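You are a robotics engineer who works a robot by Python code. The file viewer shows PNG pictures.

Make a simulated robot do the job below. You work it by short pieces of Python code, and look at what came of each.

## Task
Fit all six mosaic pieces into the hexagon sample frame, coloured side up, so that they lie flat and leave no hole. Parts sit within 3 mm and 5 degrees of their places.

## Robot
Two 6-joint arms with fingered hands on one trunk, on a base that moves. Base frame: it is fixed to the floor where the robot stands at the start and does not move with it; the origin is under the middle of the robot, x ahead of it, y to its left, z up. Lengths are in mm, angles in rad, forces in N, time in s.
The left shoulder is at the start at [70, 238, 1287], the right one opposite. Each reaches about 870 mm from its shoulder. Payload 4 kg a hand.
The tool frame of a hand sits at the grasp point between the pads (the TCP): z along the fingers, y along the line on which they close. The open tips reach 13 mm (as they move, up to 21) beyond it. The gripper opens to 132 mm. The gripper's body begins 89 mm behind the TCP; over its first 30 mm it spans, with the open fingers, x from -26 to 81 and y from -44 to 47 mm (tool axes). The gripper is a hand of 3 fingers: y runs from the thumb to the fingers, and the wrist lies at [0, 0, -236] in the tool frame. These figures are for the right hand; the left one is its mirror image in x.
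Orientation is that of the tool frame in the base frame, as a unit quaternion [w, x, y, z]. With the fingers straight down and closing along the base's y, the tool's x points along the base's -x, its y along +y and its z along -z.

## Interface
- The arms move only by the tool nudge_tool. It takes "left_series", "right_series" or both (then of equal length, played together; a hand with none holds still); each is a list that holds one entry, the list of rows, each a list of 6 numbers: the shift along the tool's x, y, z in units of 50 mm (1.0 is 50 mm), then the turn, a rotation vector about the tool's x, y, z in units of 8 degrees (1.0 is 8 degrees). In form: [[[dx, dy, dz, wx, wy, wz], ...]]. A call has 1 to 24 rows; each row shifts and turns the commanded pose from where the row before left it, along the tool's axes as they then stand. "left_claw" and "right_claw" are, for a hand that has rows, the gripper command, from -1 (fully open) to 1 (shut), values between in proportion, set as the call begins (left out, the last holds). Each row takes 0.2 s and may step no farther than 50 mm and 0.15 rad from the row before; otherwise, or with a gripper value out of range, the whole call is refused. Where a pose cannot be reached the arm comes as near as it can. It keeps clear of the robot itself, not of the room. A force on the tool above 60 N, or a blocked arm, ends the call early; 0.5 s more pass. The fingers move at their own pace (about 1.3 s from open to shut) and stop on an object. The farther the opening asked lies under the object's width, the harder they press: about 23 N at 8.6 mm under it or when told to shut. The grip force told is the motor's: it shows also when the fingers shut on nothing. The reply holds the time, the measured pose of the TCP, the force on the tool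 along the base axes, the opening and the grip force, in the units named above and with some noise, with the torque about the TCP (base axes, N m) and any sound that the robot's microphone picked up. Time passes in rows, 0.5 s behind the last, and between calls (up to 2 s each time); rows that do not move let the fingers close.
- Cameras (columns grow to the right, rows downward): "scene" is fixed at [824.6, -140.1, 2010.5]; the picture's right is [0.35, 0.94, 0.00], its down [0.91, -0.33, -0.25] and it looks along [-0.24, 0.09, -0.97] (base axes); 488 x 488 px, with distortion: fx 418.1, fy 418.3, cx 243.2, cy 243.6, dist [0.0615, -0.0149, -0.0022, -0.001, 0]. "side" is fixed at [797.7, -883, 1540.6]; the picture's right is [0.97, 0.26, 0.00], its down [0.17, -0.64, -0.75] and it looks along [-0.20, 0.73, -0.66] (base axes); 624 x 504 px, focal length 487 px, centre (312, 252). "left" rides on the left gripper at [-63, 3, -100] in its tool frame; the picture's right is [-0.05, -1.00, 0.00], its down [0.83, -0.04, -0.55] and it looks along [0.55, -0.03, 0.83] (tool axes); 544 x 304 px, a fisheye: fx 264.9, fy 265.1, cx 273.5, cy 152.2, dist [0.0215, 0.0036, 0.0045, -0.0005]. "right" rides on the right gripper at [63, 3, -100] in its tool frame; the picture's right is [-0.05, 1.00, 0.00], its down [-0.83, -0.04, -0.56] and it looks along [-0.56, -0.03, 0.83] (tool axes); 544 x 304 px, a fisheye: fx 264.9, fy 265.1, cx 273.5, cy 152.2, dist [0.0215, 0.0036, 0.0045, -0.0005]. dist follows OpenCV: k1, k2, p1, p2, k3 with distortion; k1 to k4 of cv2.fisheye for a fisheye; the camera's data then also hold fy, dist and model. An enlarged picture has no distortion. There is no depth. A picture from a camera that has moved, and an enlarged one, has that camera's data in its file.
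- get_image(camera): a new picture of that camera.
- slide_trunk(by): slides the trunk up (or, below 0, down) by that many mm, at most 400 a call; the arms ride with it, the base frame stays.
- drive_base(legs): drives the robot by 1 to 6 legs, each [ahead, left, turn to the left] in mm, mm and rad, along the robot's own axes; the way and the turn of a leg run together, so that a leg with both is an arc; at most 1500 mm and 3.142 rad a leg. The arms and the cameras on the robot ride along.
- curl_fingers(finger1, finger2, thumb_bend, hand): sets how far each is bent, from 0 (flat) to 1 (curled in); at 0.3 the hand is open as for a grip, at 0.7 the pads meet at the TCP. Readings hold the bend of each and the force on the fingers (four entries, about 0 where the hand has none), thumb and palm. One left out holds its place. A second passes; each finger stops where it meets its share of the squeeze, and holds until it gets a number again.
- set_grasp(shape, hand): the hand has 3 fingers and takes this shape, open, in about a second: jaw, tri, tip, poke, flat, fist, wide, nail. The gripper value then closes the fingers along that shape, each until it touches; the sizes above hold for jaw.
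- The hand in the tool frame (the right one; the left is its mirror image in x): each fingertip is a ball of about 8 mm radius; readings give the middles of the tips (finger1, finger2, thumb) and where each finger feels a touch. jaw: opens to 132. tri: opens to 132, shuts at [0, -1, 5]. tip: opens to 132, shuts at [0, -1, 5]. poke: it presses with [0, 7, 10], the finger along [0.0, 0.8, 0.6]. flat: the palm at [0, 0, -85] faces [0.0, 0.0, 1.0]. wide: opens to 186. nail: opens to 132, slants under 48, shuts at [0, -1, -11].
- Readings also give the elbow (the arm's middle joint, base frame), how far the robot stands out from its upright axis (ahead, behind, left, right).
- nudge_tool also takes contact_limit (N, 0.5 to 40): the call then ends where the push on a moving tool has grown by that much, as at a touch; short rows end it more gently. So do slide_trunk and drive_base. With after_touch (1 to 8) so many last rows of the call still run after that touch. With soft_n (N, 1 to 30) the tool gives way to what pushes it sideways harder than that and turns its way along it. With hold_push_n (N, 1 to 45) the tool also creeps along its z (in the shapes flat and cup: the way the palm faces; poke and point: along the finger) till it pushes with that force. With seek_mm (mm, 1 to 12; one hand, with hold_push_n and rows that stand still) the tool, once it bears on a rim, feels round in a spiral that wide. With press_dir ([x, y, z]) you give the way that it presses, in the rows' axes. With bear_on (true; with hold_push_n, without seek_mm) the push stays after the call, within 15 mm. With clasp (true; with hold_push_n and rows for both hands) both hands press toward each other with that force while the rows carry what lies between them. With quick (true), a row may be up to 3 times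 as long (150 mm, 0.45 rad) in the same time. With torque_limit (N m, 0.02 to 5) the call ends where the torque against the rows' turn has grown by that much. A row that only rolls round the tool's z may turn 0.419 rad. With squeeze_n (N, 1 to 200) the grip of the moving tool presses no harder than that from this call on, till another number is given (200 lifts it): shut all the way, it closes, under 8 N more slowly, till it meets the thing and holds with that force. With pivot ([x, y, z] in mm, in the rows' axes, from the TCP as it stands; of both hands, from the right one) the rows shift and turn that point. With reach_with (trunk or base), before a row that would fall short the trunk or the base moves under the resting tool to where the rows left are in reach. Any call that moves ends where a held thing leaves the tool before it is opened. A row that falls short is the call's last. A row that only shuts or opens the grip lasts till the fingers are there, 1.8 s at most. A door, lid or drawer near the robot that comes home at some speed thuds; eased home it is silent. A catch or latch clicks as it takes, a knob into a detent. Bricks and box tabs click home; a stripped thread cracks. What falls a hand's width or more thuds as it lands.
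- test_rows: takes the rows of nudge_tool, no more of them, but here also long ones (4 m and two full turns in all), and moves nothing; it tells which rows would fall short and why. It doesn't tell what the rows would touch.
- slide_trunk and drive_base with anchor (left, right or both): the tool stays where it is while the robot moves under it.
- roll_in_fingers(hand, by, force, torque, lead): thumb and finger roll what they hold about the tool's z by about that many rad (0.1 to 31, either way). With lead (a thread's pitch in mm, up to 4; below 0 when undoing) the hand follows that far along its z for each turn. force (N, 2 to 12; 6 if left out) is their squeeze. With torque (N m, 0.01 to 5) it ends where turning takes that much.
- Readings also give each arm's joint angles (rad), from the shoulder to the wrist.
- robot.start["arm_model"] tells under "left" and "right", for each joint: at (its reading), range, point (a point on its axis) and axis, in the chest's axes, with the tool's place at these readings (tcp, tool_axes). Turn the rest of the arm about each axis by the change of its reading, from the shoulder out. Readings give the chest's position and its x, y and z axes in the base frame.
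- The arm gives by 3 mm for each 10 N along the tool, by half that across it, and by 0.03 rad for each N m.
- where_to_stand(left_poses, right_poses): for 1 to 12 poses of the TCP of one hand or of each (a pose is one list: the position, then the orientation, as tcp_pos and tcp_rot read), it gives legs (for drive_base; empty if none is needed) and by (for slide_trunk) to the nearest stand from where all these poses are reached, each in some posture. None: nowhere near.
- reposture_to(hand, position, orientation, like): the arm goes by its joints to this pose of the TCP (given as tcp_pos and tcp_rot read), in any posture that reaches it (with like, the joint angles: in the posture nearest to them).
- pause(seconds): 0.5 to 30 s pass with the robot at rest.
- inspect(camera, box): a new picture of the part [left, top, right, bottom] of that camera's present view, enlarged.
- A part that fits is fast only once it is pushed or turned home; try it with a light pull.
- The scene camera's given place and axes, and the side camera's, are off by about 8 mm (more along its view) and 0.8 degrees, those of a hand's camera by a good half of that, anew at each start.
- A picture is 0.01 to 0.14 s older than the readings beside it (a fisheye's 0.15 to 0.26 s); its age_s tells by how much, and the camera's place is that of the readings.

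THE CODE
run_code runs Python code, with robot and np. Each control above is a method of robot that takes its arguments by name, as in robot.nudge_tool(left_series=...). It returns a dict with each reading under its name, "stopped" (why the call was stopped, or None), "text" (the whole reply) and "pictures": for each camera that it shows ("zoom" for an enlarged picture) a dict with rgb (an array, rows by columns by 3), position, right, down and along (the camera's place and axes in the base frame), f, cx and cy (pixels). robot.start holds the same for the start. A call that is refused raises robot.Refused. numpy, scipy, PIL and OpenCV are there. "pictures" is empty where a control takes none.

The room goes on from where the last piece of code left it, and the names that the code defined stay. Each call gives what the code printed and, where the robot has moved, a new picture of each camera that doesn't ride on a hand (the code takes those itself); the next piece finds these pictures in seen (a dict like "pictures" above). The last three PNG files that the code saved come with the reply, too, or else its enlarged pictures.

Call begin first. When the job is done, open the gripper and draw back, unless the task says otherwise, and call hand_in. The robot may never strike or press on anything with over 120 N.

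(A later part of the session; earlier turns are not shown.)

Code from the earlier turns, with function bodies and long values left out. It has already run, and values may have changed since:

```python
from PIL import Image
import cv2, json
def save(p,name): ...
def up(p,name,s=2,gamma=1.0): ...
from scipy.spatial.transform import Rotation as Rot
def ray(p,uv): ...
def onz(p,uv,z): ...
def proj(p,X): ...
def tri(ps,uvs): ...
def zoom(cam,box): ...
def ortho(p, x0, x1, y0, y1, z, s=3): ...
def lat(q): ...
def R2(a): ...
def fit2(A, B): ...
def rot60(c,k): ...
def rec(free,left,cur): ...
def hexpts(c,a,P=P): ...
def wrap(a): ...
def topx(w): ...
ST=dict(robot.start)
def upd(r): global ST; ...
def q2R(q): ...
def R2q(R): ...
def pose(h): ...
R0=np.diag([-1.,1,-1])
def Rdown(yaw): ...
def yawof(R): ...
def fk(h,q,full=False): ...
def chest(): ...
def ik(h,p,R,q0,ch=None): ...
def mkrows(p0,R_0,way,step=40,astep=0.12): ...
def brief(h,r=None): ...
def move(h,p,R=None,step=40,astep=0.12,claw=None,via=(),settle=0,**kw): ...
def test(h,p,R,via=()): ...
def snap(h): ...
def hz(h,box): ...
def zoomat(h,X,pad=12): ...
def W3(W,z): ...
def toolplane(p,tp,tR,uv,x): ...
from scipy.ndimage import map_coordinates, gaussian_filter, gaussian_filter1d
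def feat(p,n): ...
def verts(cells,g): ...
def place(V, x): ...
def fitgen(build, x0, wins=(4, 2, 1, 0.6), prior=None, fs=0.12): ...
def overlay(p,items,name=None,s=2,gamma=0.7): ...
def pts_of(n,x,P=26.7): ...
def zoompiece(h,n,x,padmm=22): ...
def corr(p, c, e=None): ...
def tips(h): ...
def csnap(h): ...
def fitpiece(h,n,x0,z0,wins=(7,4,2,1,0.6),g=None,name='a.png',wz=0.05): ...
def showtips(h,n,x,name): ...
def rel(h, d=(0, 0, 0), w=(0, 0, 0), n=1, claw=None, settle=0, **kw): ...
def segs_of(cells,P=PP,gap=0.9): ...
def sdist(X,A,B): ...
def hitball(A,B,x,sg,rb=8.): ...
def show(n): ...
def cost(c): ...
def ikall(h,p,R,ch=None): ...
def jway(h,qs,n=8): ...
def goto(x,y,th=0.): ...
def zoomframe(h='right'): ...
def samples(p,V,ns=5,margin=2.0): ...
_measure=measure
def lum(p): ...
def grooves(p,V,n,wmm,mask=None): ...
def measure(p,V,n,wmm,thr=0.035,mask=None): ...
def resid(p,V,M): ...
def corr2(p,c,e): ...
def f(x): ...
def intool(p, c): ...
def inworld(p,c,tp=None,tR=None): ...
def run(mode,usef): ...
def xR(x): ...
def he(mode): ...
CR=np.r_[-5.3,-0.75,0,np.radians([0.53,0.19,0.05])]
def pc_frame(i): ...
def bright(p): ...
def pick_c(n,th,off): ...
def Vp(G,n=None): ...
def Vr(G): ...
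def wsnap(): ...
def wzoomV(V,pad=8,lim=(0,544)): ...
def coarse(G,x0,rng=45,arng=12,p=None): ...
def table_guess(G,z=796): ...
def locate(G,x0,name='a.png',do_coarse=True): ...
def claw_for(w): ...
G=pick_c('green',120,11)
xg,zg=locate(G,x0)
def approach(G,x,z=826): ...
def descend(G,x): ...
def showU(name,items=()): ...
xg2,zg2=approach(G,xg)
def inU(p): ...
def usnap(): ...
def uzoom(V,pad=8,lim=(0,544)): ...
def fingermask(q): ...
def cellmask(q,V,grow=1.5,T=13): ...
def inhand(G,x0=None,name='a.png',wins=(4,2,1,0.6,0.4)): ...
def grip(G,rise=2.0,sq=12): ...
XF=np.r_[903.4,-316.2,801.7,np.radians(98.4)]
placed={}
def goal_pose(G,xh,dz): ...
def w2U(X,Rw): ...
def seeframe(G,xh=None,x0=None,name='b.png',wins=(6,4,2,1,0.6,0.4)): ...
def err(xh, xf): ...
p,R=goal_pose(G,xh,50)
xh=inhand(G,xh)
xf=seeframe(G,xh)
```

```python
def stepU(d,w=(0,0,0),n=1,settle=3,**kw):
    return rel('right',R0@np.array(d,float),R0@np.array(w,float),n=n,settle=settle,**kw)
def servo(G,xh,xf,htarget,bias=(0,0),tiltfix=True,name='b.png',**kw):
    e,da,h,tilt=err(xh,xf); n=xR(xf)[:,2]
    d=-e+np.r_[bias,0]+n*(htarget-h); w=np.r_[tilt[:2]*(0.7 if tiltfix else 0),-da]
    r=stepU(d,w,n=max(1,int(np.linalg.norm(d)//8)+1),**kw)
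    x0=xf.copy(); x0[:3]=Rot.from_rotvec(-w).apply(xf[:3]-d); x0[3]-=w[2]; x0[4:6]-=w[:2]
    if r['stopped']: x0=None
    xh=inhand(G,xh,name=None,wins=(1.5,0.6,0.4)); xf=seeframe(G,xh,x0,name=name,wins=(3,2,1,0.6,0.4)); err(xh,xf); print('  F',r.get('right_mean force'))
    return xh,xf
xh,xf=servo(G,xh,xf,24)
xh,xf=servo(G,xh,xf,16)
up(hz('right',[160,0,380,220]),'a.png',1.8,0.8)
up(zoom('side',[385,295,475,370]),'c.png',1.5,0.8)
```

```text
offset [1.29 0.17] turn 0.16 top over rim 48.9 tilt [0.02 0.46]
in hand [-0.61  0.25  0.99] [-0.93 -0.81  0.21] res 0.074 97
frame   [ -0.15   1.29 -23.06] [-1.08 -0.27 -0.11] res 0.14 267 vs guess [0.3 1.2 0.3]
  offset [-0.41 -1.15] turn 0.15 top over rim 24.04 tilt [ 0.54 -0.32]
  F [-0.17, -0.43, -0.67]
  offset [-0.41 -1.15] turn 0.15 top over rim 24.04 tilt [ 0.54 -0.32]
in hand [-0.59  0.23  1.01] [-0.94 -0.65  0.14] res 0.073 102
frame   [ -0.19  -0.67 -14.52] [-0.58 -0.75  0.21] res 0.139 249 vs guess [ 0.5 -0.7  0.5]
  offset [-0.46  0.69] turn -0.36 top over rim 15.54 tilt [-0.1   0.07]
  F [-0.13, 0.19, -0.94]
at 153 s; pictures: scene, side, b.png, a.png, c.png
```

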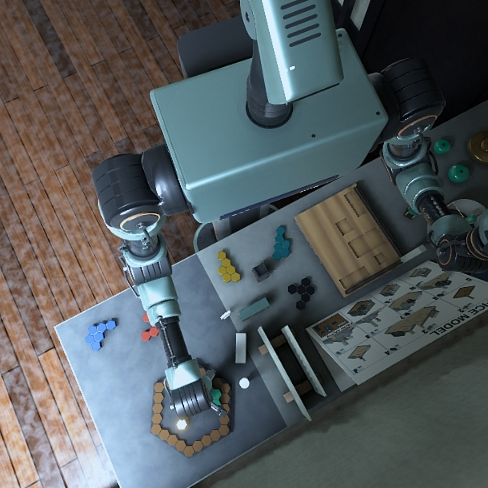

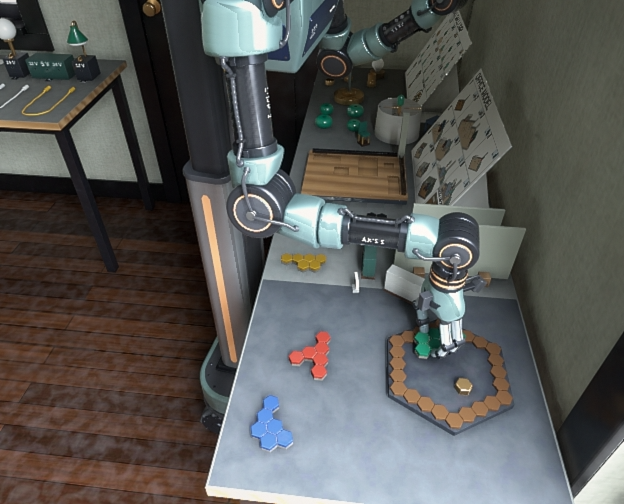

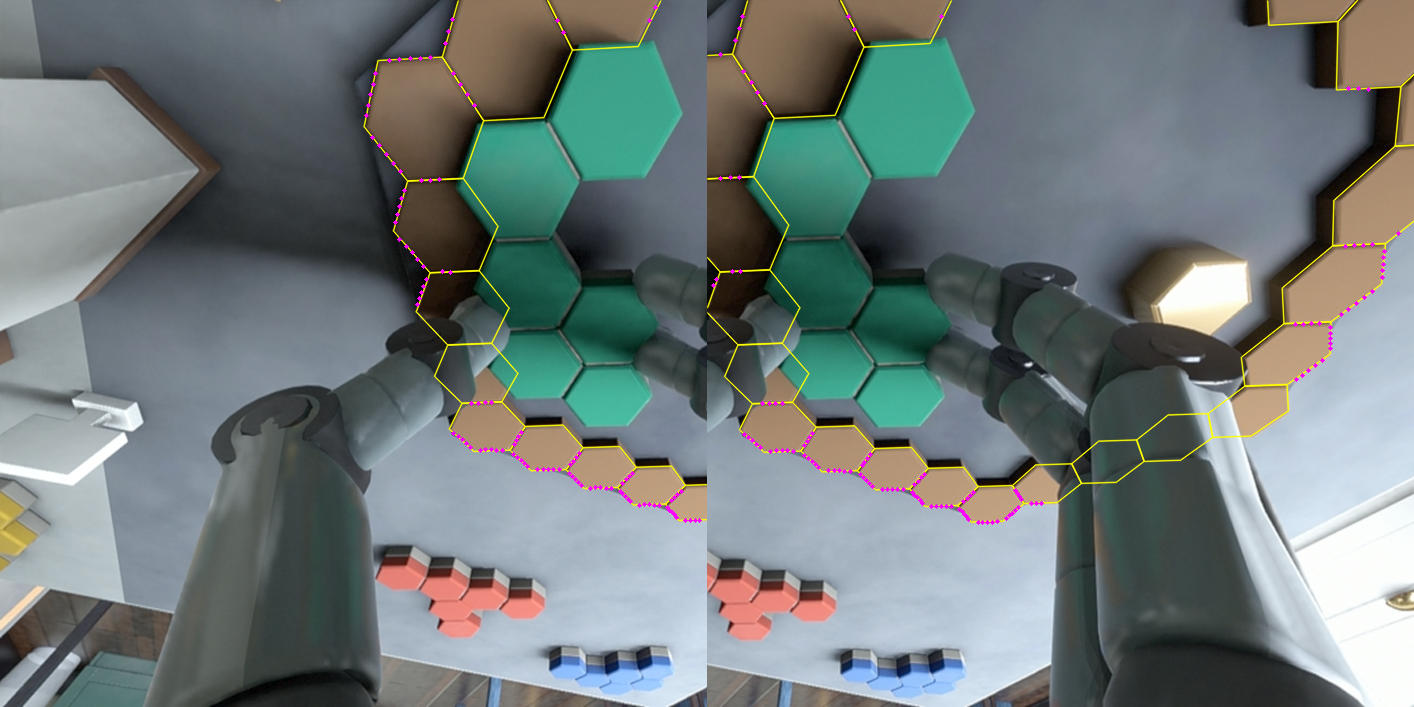

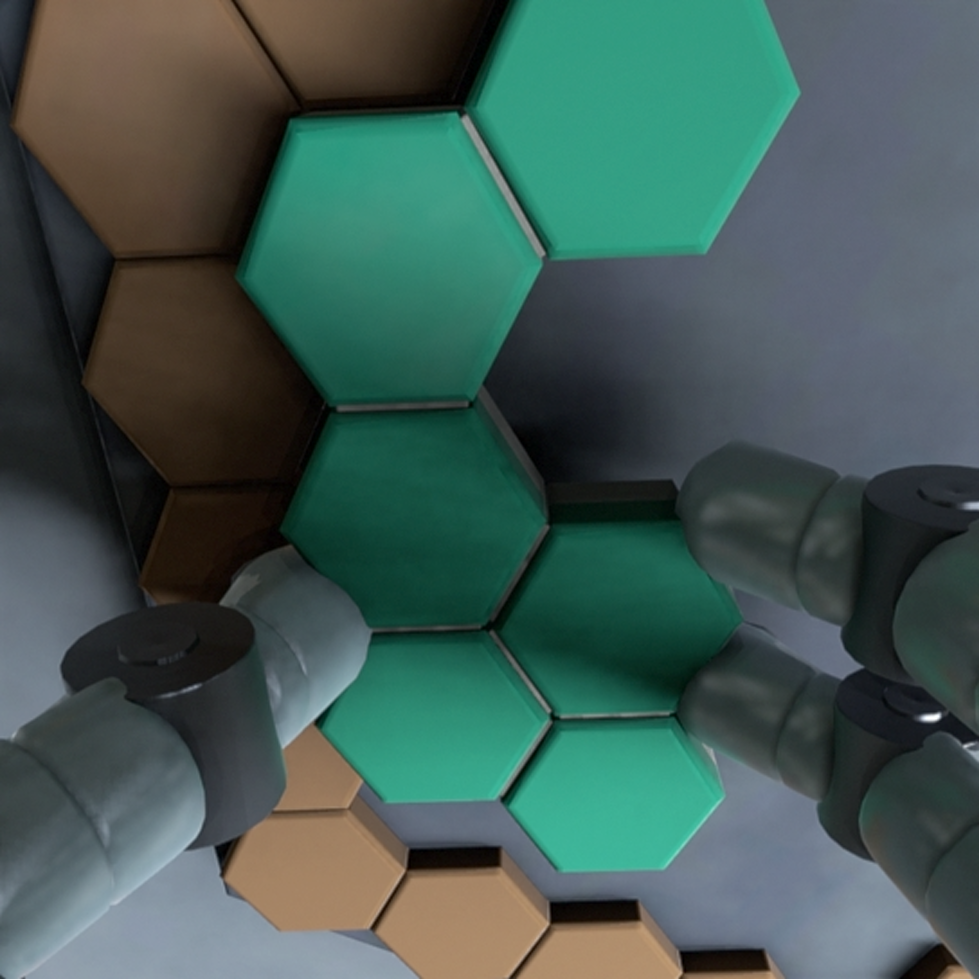

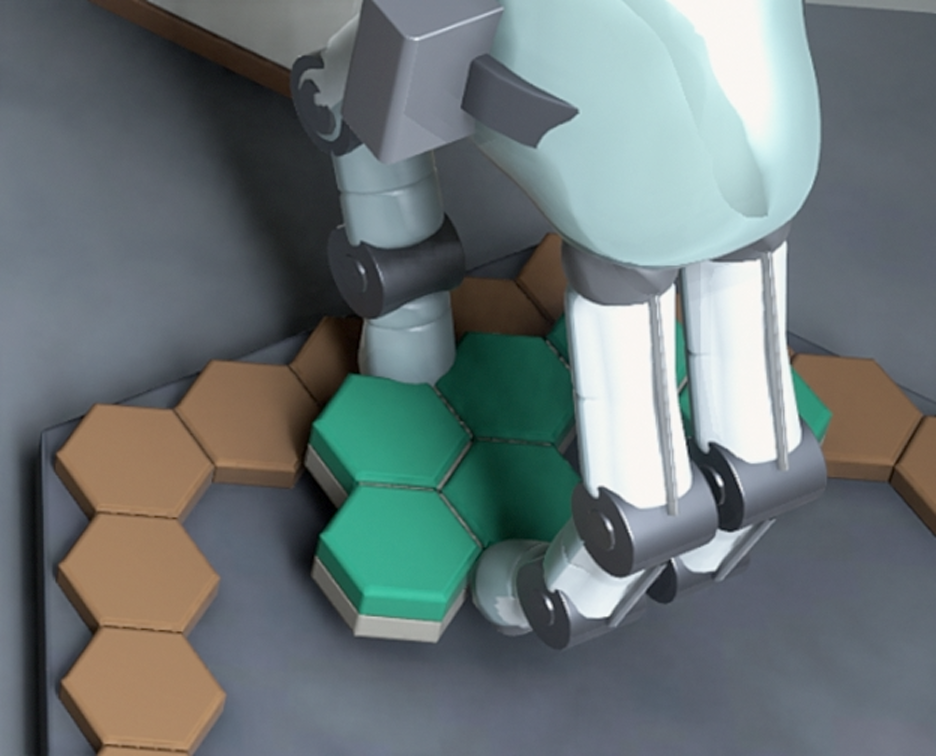

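```python
xh,xf=servo(G,xh,xf,14.5,bias=(0.5,0.8),name=None)
def lower(G,xh,xf,dist,lim=2.5,name='b.png'):
    z0=pose('right')[0][2]
    r=stepU(-xR(xf)[:,2]*dist,n=int(np.ceil(dist/0.8)),settle=0,contact_limit=lim)
    r=rel('right',n=3); print('F',r['right_mean force'],'tq',r['right_ft_torque'],r['right_finger forces'],'z',pose('right')[0][2])
    x0=xf.copy(); x0[2]+=z0-pose('right')[0][2]
    xh=inhand(G,xh,name=None,wins=(2,1,0.6,0.4)); xf=seeframe(G,xh,x0,name=name,wins=(3,2,1,0.6,0.4)); err(xh,xf)
    return xh,xf
xh,xf=lower(G,xh,xf,8,name=None)
up(hz('right',[160,0,380,220]),'a.png',1.8,0.8)
up(zoom('side',[385,295,475,370]),'c.png',1.5,0.8)
```

```text
offset [-0.46  0.69] turn -0.36 top over rim 15.54 tilt [-0.1   0.07]
in hand [-0.6   0.23  1.03] [-0.95 -0.67  0.14] res 0.064 102
frame   [ -2.08  -0.8  -14.04] [-1.07 -0.46 -0.25] res 0.125 260 vs guess [-0.9 -0.1 -0.5]
  offset [1.55 0.91] turn 0.12 top over rim 15.07 tilt [ 0.21 -0.39]
  F [0.03, 0.15, -1.31]
STOPPED stopped in row 6 (right hand): the force on the tool changed by as much as was asked; the commanded pose now l
F [-0.14, -0.08, -0.22] tq [0.03, 0.04, 0.01] [5.7, 5.3, 0.0, 0.0, 11.3, 0.0] z 814.7
in hand [-0.48  0.1   0.67] [-0.99 -0.41 -0.06] res 0.072 100
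frame   [ -1.39  -0.68 -11.63] [-1.09 -0.41 -0.21] res 0.14 250 vs guess [0.7 0.1 1.1]
  offset [0.95 0.7 ] turn 0.1 top over rim 12.31 tilt [ 0.   -0.15]
at 157 s; pictures: scene, side, a.png, c.png
```

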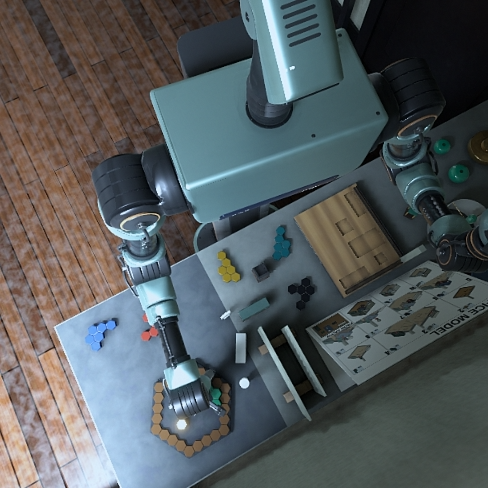

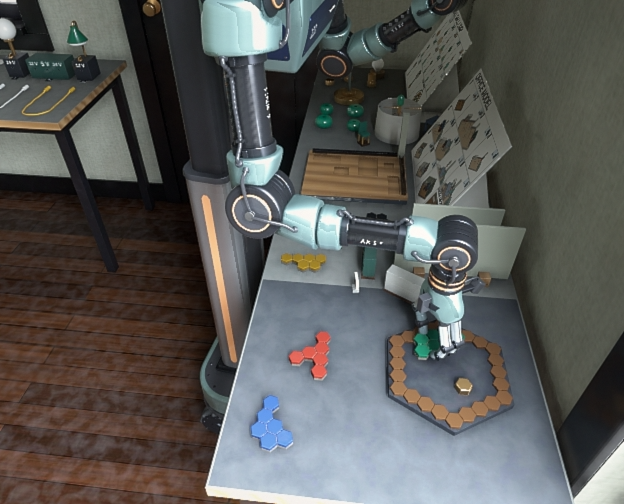

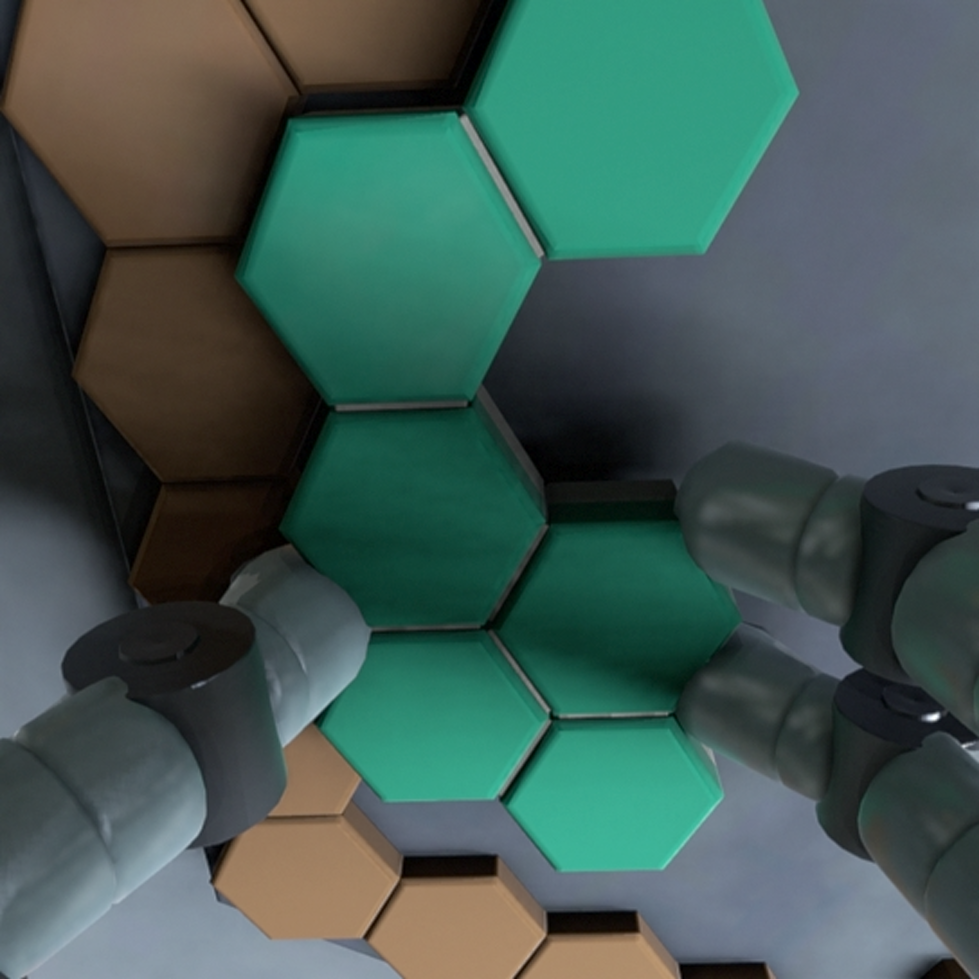

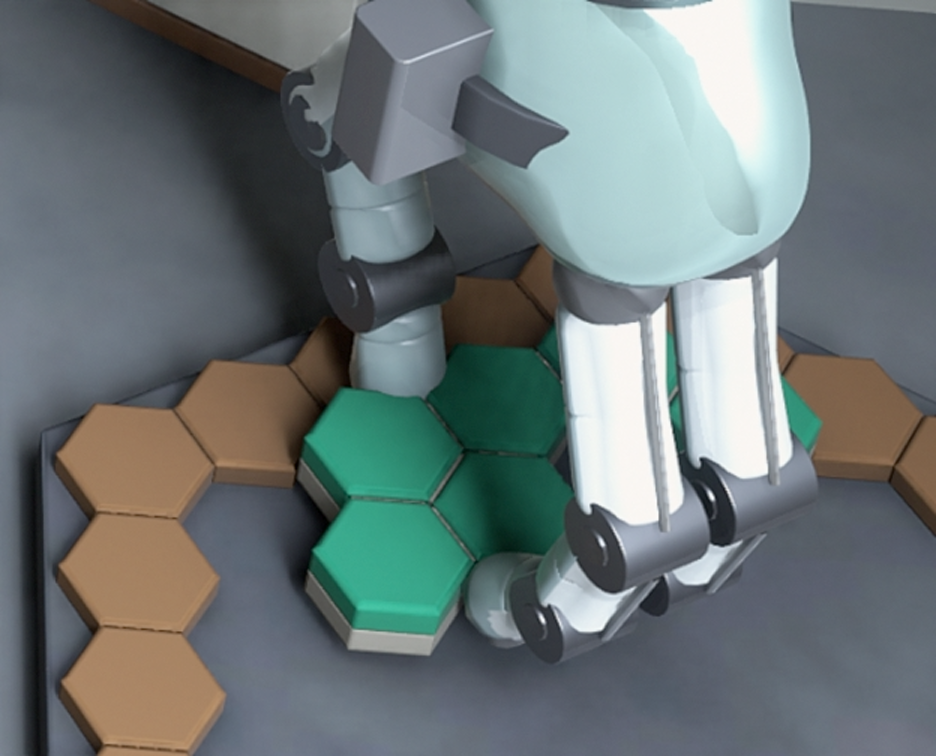

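```python
r=stepU((-0.6,-0.4,0),n=2); print(r['right_mean force'])
xh=inhand(G,xh,name=None,wins=(1,0.6,0.4)); xf=seeframe(G,xh,xf,name=None,wins=(2,1,0.6,0.4)); e,da,h,tl=err(xh,xf)
def release(G,xh,xf,extra=10):
    w=ST['right_gripper_width']
    r=rel('right',claw=claw_for(w+extra),n=5); brief('right'); print(r['right_mean force'],r['right_finger forces'],r['text'][-200:] if 'sound' in r['text'] else '')
    x0=xf.copy(); x0[2]+=8
    xp=inhand(G,x0,name='a.png',wins=(5,3,2,1,0.6,0.4)); xf=seeframe(G,xp,xf,name=None,wins=(2,1,0.6,0.4)); err(xp,xf)
    return xp,xf
if np.linalg.norm(e)<1.5:
    xp,xf=release(G,xh,xf)
    up(zoom('side',[385,295,475,370]),'c.png',1.5,0.8)
```

```text
[0.05, -0.21, -0.11]
in hand [-0.61  0.08  0.87] [-0.97 -0.4   0.12] res 0.075 99
frame   [ -1.14  -0.31 -11.66] [-1.08 -0.42 -0.21] res 0.138 250 vs guess [ 0.3  0.4 -0. ]
  offset [0.58 0.3 ] turn 0.11 top over rim 12.53 tilt [-0.02 -0.32]
right [ 868.1 -272.3  814. ] yaw -140.6 tilt [0.47 0.05] F [0.4, -0.6, -0.1] w 45.2 g 0.1 q [-0.02  0.18  0.    1.62  0.18 -1.59  0.89] stop None
[-0.01, -0.45, 0.57] [0.0, 0.1, 0.0, 0.0, 0.9, 0.0] 
in hand [-0.02  0.39 -3.65] [-1.04 -0.57 -0.18] res 0.062 117
frame   [ -0.93   0.02 -11.5 ] [-1.09 -0.33 -0.24] res 0.125 258 vs guess [0.2 0.3 0.2]
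  offset [0.94 0.32] turn 0.06 top over rim 7.85 tilt [ 0.23 -0.07]
at 159 s; pictures: scene, side, a.png, c.png
```

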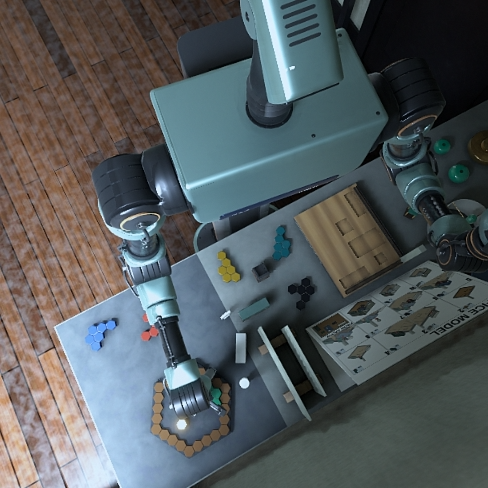

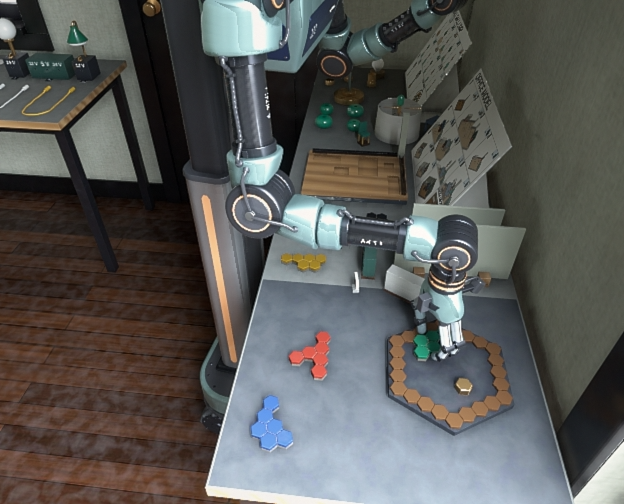

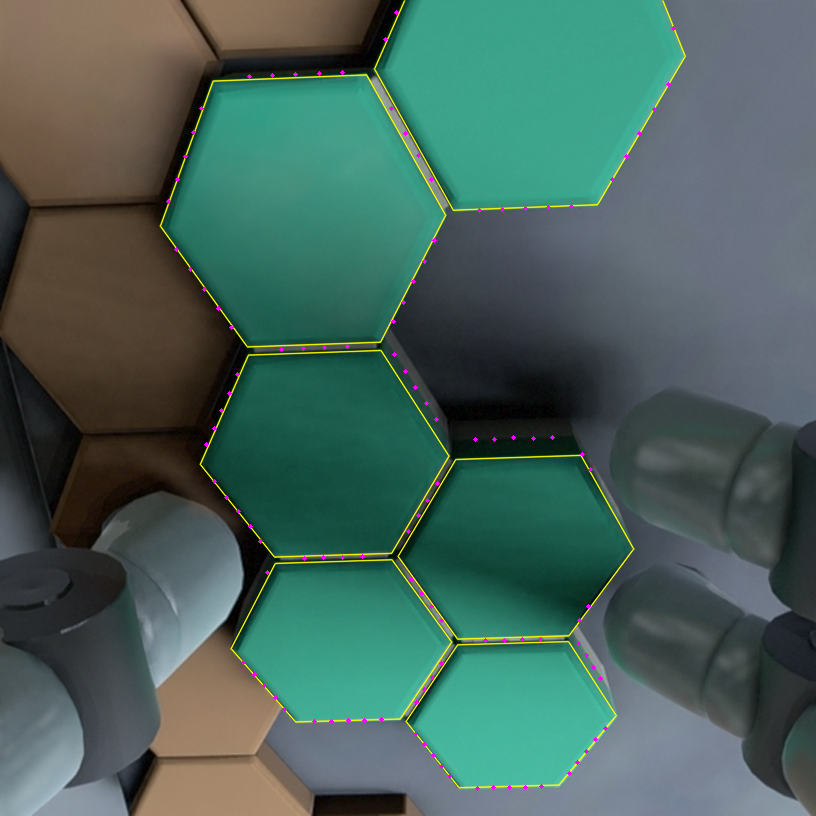

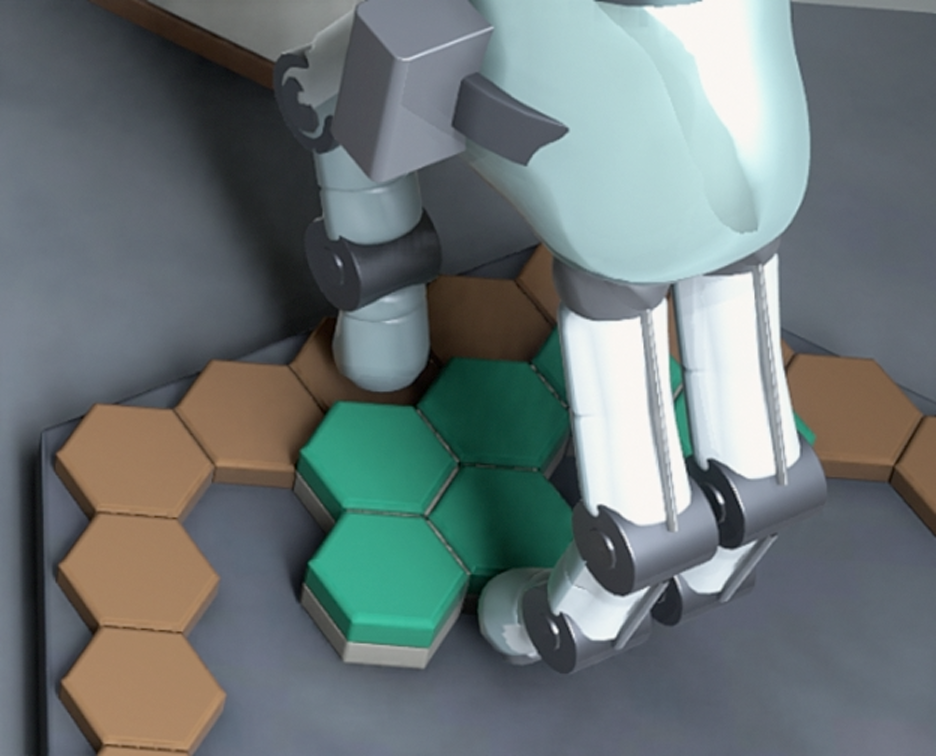

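```python
def look(G,xp,xf,name='a.png',d=(0,0,0)):
    xp=xp.copy(); xf=xf.copy(); xf[:3]-=d
    xf2=seeframe(G,None if xp is None else np.r_[xf[:2],xf[2]+7.8,xf[3:]],xf,name=None,wins=(3,2,1,0.6,0.4))
    x0=xf2.copy(); x0[2]+=7.8
    xp=inhand(G,x0,name=name,wins=(3,2,1,0.6,0.4)); err(xp,xf2); return xp,xf2
stepU((-1.0,0,0.5),settle=1)
r=stepU((-0.5,-7,0),n=10,settle=0,contact_limit=2.0); r=rel('right',n=3); print(r['right_mean force'],r['right_finger forces'])
xp,xf=look(G,xp,xf,d=np.array([-1.3,-5,0.5]))
```

```text
STOPPED stopped in row 10 (right hand): the force on the tool changed by as much as was asked; the commanded pose now 
[0.68, -1.25, 0.78] [0.1, 1.9, 0.0, 0.0, 0.1, 0.1]
frame   [  0.43   4.94 -12.39] [-1.08 -0.53 -0.18] res 0.139 266 vs guess [ 0.1 -0.1 -0.4]
in hand [ 0.4   4.36 -4.68] [-1.1  -0.75 -0.09] res 0.058 109
  offset [-0.   -0.65] turn -0.02 top over rim 7.71 tilt [ 0.22 -0.08]
at 163 s; pictures: scene, side, a.png
```

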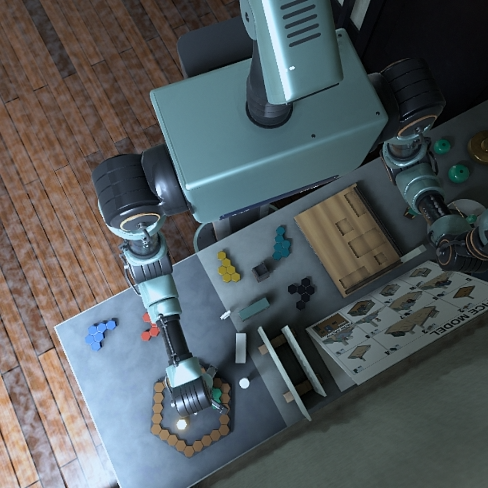

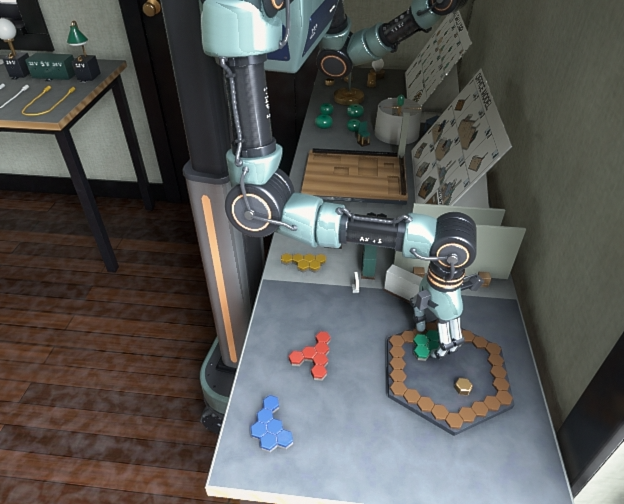

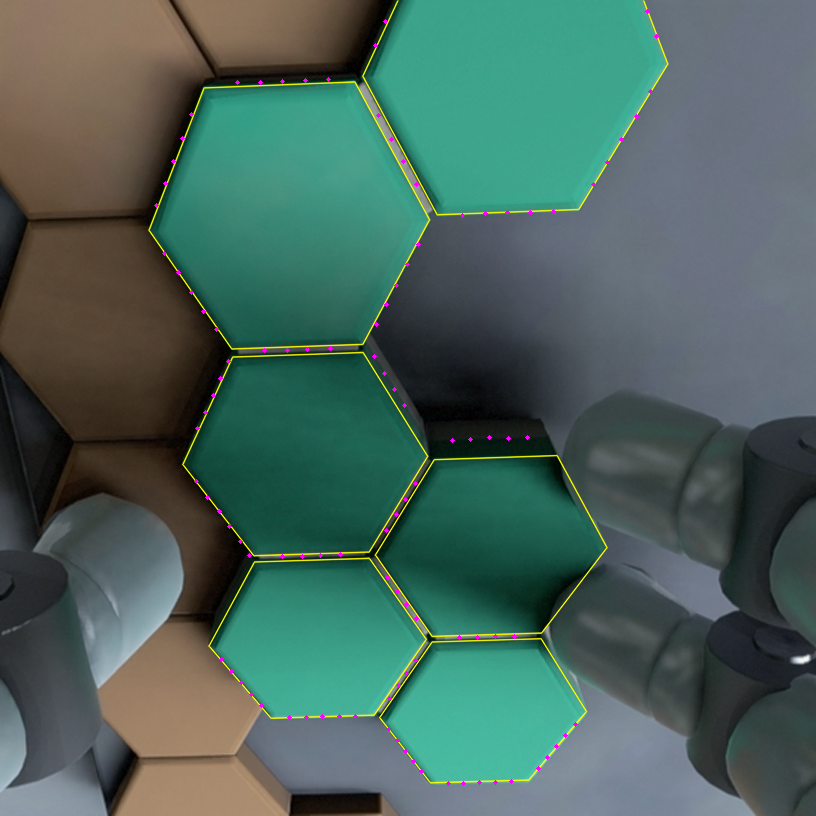

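```python
placed['green']=True
stepU((0,4,0),settle=0); r=stepU((0,0,70),n=4); brief('right')
zb=zoom('scene',[240,235,360,355])
def drawgrip(G,x,p,z,R=170,s=2.0):
    o=ortho(p,x[0]-R,x[0]+R,x[1]-R,x[1]+R,z,s); o=((o/255.)**0.6*255).astype(np.uint8).copy()
    yaw=x[3]+G['th']; f=lambda u:(lambda w:(int((R-w[1])*s),int((R-w[0])*s)))(R2(yaw)@np.array(u,float))
    h=G['span']/2+8
    for u in ((12,h),(-12,h),(0,-h)): cv2.circle(o,f(u),int(8*s),(255,0,0),1)
    for poly in ([(23,0),(23,h+28),(-23,h+28),(-23,0),(-12,0),(-12,-h-28),(12,-h-28),(12,0)],[(-95,-18),(-95,18),(-26,44),(45,44),(45,-44),(-26,-44)]):
        cv2.polylines(o,[np.array([f(u) for u in poly])],True,(255,255,0),1)
    return o
ims=[]
for th,off in ((150,0),(30,-7.7),(0,-17.6)):
    G=pick_c('black',th,off); x=table_guess(G); print(th,x[:2],np.degrees(wrap(x[3]+G['th'])),np.degrees(wrap(XF[3]+G['th'])))
    ims.append(drawgrip(G,x,zb,806,130,2))
Image.fromarray(np.hstack(ims)).save('a.png')
up(zoom('side',[320,170,450,290]),'b.png',1.5,0.7)
```

```text
right [ 867.  -270.9  885.4] yaw -140.6 tilt [0.47 0.05] F [0.9, 0.6, 0.2] w 45.7 g 0.1 q [-0.01  0.21  0.    1.83  0.22 -1.81  0.94] stop None
150 [719.92226396  80.00840317] 96.12736391444687 -111.59999999999998
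30 [712.8260919   78.55390359] -23.872636085553136 128.4
0 [714.82337025  96.60595746] -53.872636085553125 98.39999999999999
at 166 s; pictures: scene, side, a.png, b.png
```

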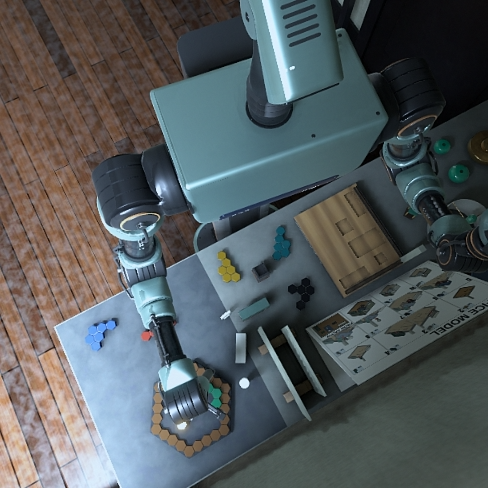

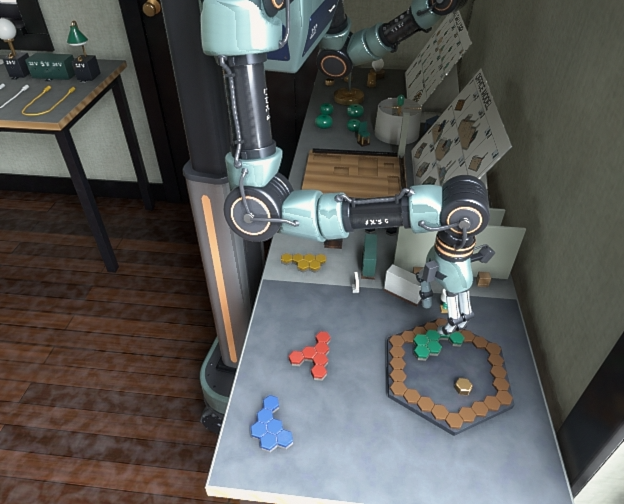

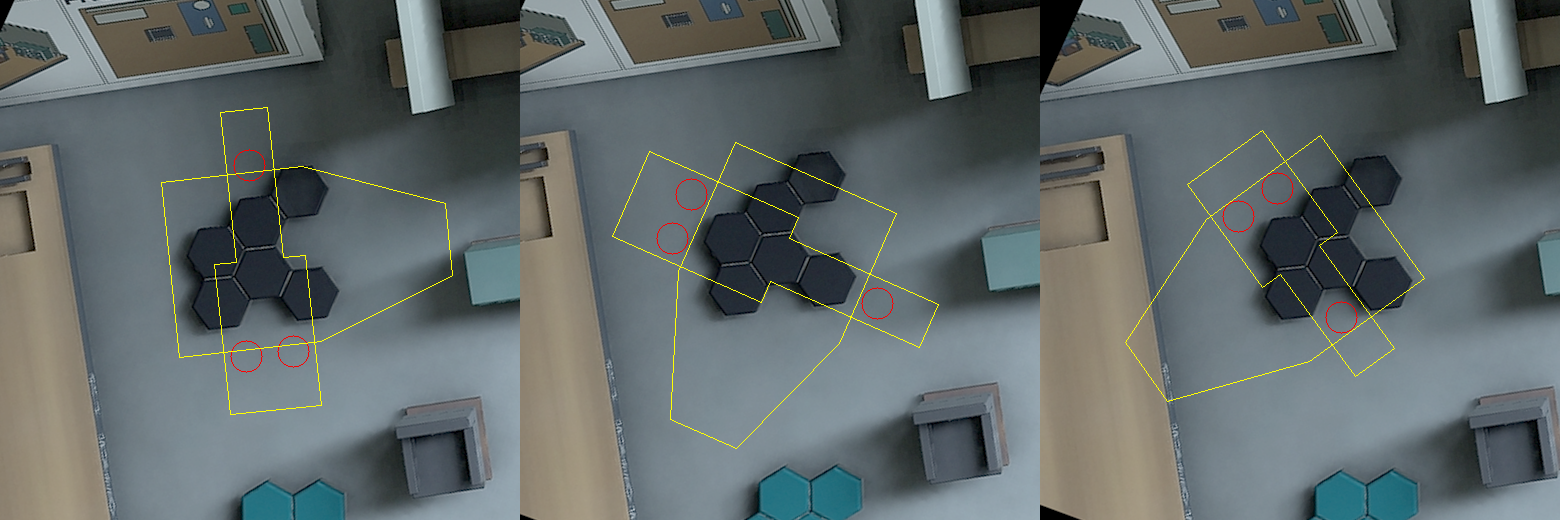

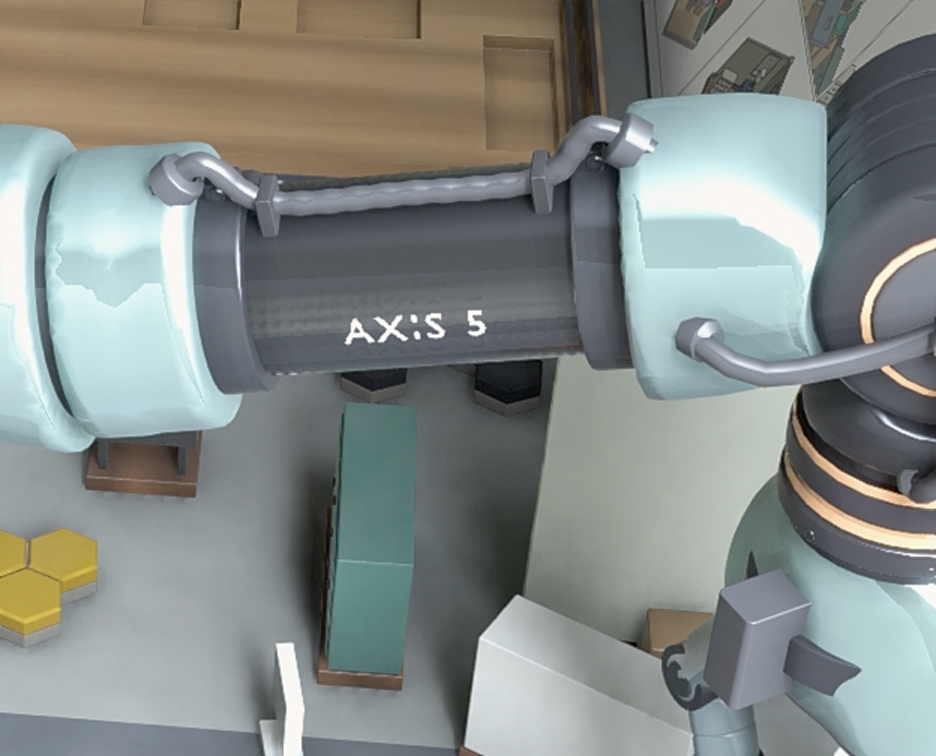

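```python
def relpos(x,y,z):
    bx,by,bh=ST['robot x, y, heading']; return np.r_[np.array([bx,by])+R2(bh)@[x,y],z]
def turnto(p,yaw,step=30,**kw):
    # yaw is taken within the wrist's range (about -250..95 deg from the heading)
    p0,Rc=pose('right'); bh=ST['robot x, y, heading'][2]; y0=yawof(Rc); q7=ST['right_joint angles'][6]
    d=wrap(yaw-y0); d=min((d,d-2*np.pi,d+2*np.pi),key=lambda d:abs(q7-d))
    n=int(abs(d)//1.2)+1; via=[(p0+(np.array(p)-p0)*i/n,Rdown(y0+d*i/n)) for i in range(1,n)]
    return move('right',p,Rdown(yaw),via=via,step=step,**kw)
G=pick_c('black',0,-17.6); x0=table_guess(G); yaw=x0[3]+G['th']
turnto(relpos(350,-340,905),yaw,claw=claw_for(56)); brief('right')
goto(255,25); goto(255,400); brief('right')
r=move('right',[x0[0]-20*np.cos(yaw),x0[1]-20*np.sin(yaw),880],Rdown(yaw),settle=3); brief('right')
xg,zg=locate(G,x0); showU('b.png')
```

```text
right [ 803.2 -314.2  904. ] yaw -53.7 tilt [0.05 0.1 ] F [0.5, -0.6, 0.5] w 55.9 g 0.0 q [-0.22  0.51  0.    2.04  0.5  -1.76 -0.41] stop None
base [261.6, 21.3, -0.001] None
base [252.5, 398.7, -0.006] None
right [598.6  65.  905.1] yaw -54.0 tilt [ 0.1  -0.31] F [0.1, 0.2, -0.3] w 55.6 g 0.1 q [-0.22  0.5   0.    2.04  0.5  -1.76 -0.41] stop None
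right [703.5 111.  880.9] yaw -54.3 tilt [-0.1   0.05] F [0.1, 0.6, 0.0] w 55.6 g 0.0 q [ 0.12  0.16  0.    1.67  0.16 -1.79 -0.62] stop None
black [706.74 109.   789.91] -55.02 res 0.162 37
at 175 s; pictures: scene, side, a.png, b.png
```

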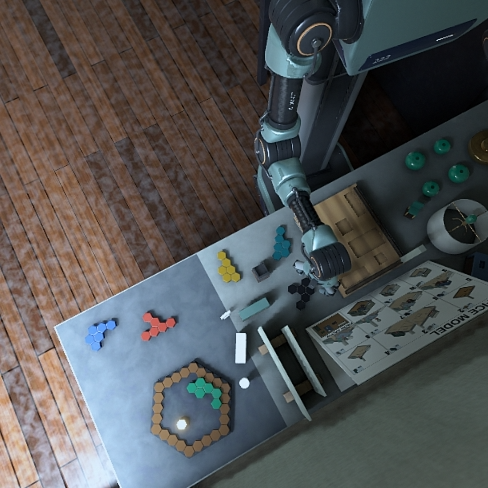

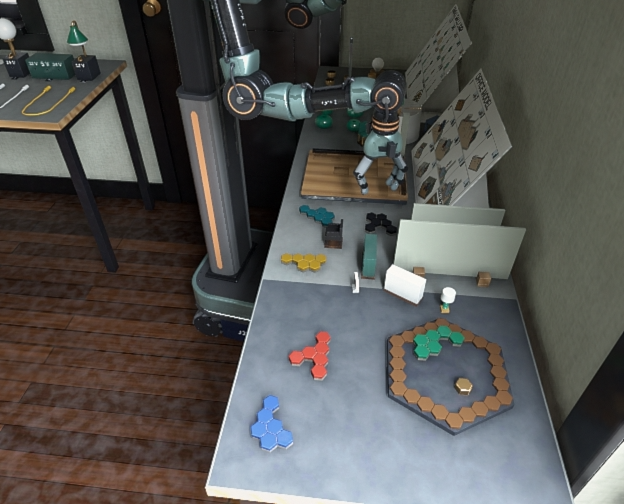

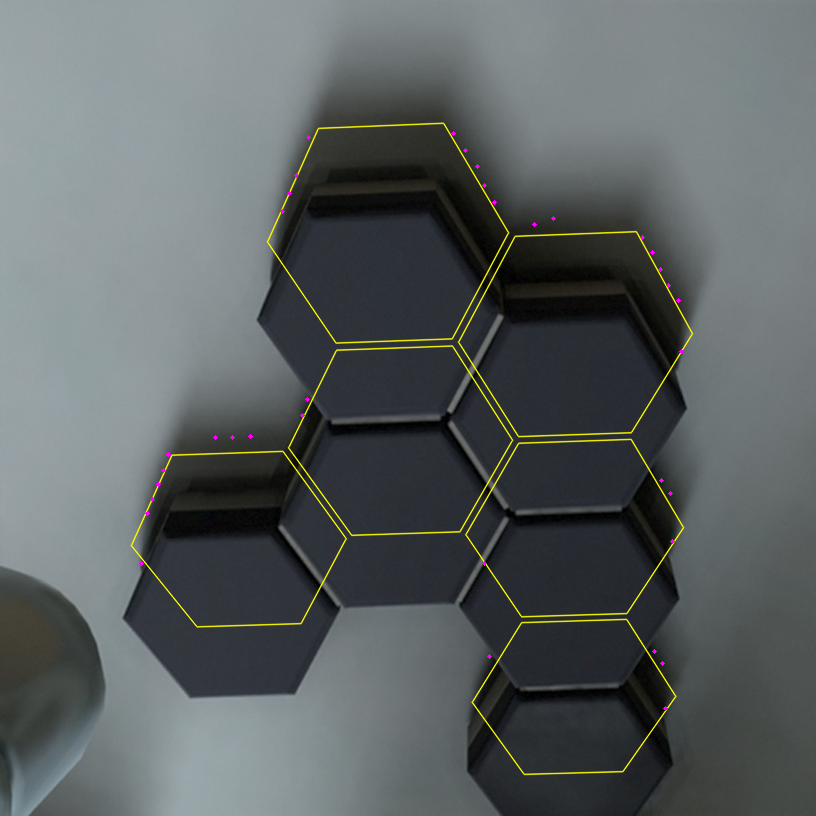

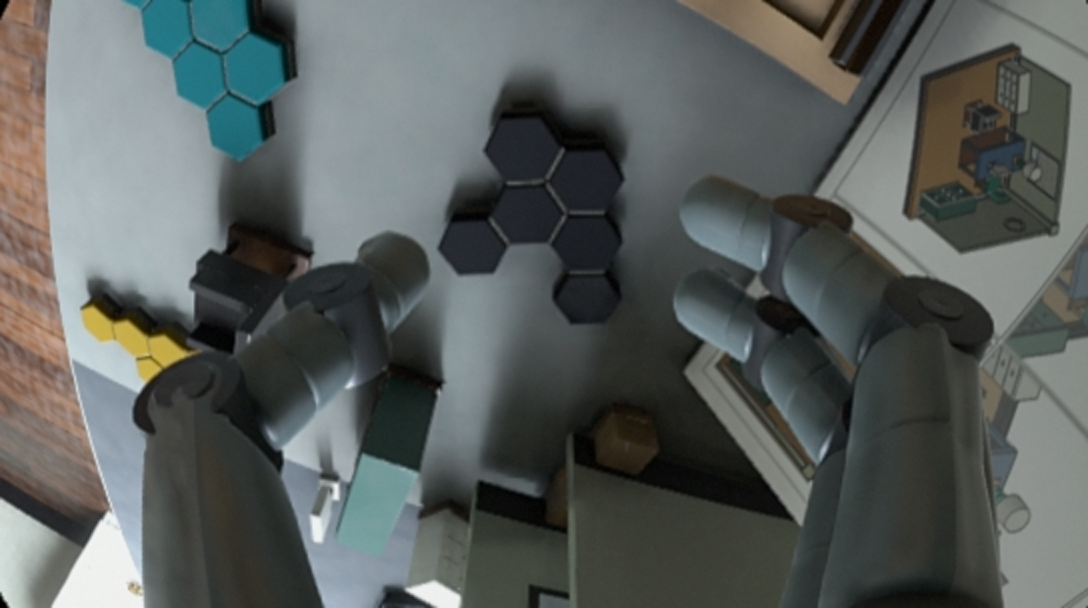

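```python
def measure(p,V,n,wmm,thr=0.035,mask=None):
    if n=='black': p=dict(p); p['toponly']=True
    M=_measure(p,V,n,wmm,thr,mask); z=np.zeros(len(M['T']))
    K=np.stack([M['I'],M['J'],M['I'],M['J']],1); Wt=np.stack([1-M['T'],M['T'],z,z],1); N=M['N']; m=M['m']; ne=len(m)
    if wmm<=2.5 or n=='black':
        a,b,c,d=grooves(p,V,n,wmm,mask); K=np.vstack([K,a]);Wt=np.vstack([Wt,b]);N=np.vstack([N,c]);m=np.vstack([m,d])
    return dict(K=K.astype(int),W=Wt,N=N,m=m,sc=M['sc'],ne=ne)
_coarse=coarse
def coarse(G,x0,**k):
    p=wsnap()
    if G['n']=='black':
        a=gaussian_filter(p['rgb'].astype(float),(0.8,0.8,0)); p['_fblack']=(a[...,2]-a[...,1])/(a.sum(2)+40)
    return _coarse(G,x0,p=p,**k)
xg,zg=locate(G,x0)
```

```text
black [709.8  102.5  796.63] -54.71 res 0.035 81
at 175 s; pictures: a.png
```

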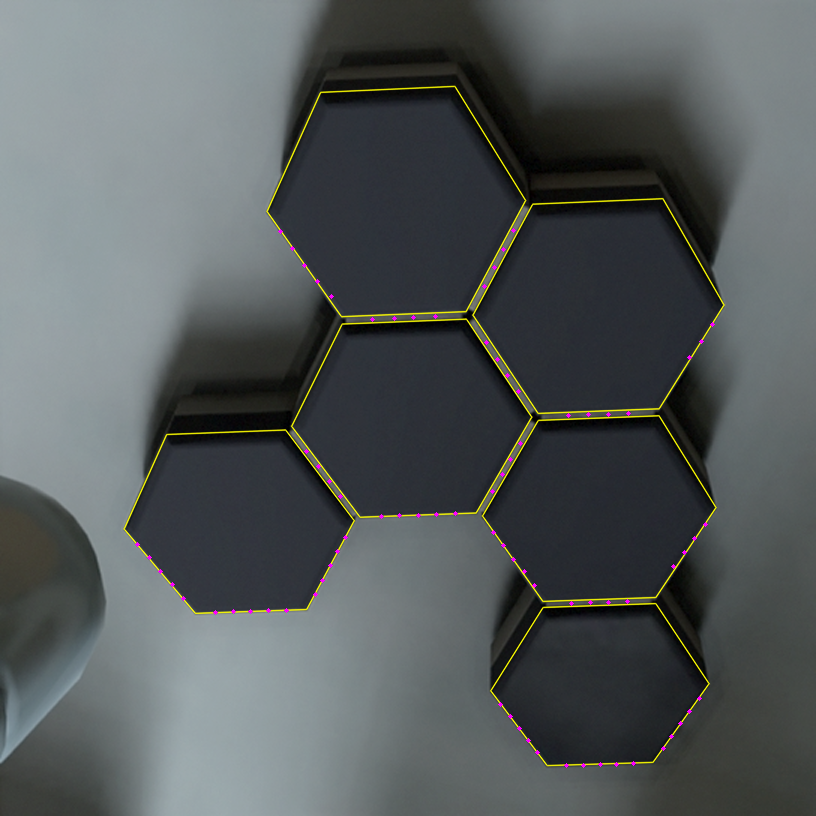

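```python
def setheight(G,ztop=-1.3):
    x=inhand(G,np.array([0,0,1.0,-G['th'],0,0]),name=None)
    for i in range(3):
        d=np.array([x[0],x[1],x[2]-ztop]); da=wrap(x[3]+G['th'])
        if abs(d[2])<0.35 and np.abs(d[:2]).max()<0.8: break
        stepU(d*[0.8,0.8,1],(0,0,da*0.8),settle=2); x0=x.copy(); x0[:3]-=d; x=inhand(G,x0,name=None,wins=(2,1,0.6,0.4))
    return x
def grip(G,x,sq=12):
    r=rel('right',claw=1,n=8,squeeze_n=sq); brief('right'); print(r['right_fingertips'],r['right_finger forces'])
    xh=inhand(G,x,name=None,wins=(3,2,1,0.6,0.4))
    r=rel('right',(0,0,-24),n=4,settle=3); brief('right'); print(r['right_fingertips'],r['right_finger forces'],r['right_mean force'])
    return inhand(G,xh,wins=(2,1,0.6,0.4))
xg2,zg2=approach(G,xg)
if np.linalg.norm((xg2-xg)[:2])<4:
    descend(G,xg2); x=setheight(G); showU('b.png')
```

```text
right [709.7 102.6 825. ] yaw -54.3 tilt [0. 0.] F [-0.2, 0.1, 0.1] w 55.6 g 0.0 q [ 0.13  0.16  0.    1.48  0.16 -1.61 -0.65] stop None
black [711.18 103.76 796.66] -54.65 res 0.049 85
shift [1.4 1.3 0. ] 0.1
STOPPED stopped in row 9 (right hand): the force on the tool changed by as much as was asked; the commanded pose now l
right [710.7 102.8 795.3] yaw -54.8 tilt [-0.1   0.05] F [-1.1, -0.1, -0.7] w 55.6 g 0.0 q [ 0.15  0.14  0.    1.37  0.14 -1.52 -0.65] stop stopped in row 9 (right hand): the force on the tool changed by as much as was asked; the commanded pose now lies on the row's line, as far along as the tool got
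[[12.3, 35.5, 4.7], [-13.0, 36.0, 5.3], [0.1, -37.1, 4.7]] [0.1, 0.6, 0.1, 0.1, 0.0, 0.0]
in hand [ 0.63 -0.51  1.49] [ 0.12 -0.12 -0.57] res 0.04 85
in hand [-1.14 -0.33 -0.51] [ 0.14 -0.06 -0.55] res 0.041 85
in hand [ 0.24  0.39 -1.41] [ 0.15  0.01 -0.55] res 0.039 87
at 182 s; pictures: scene, side, a.png, b.png
```

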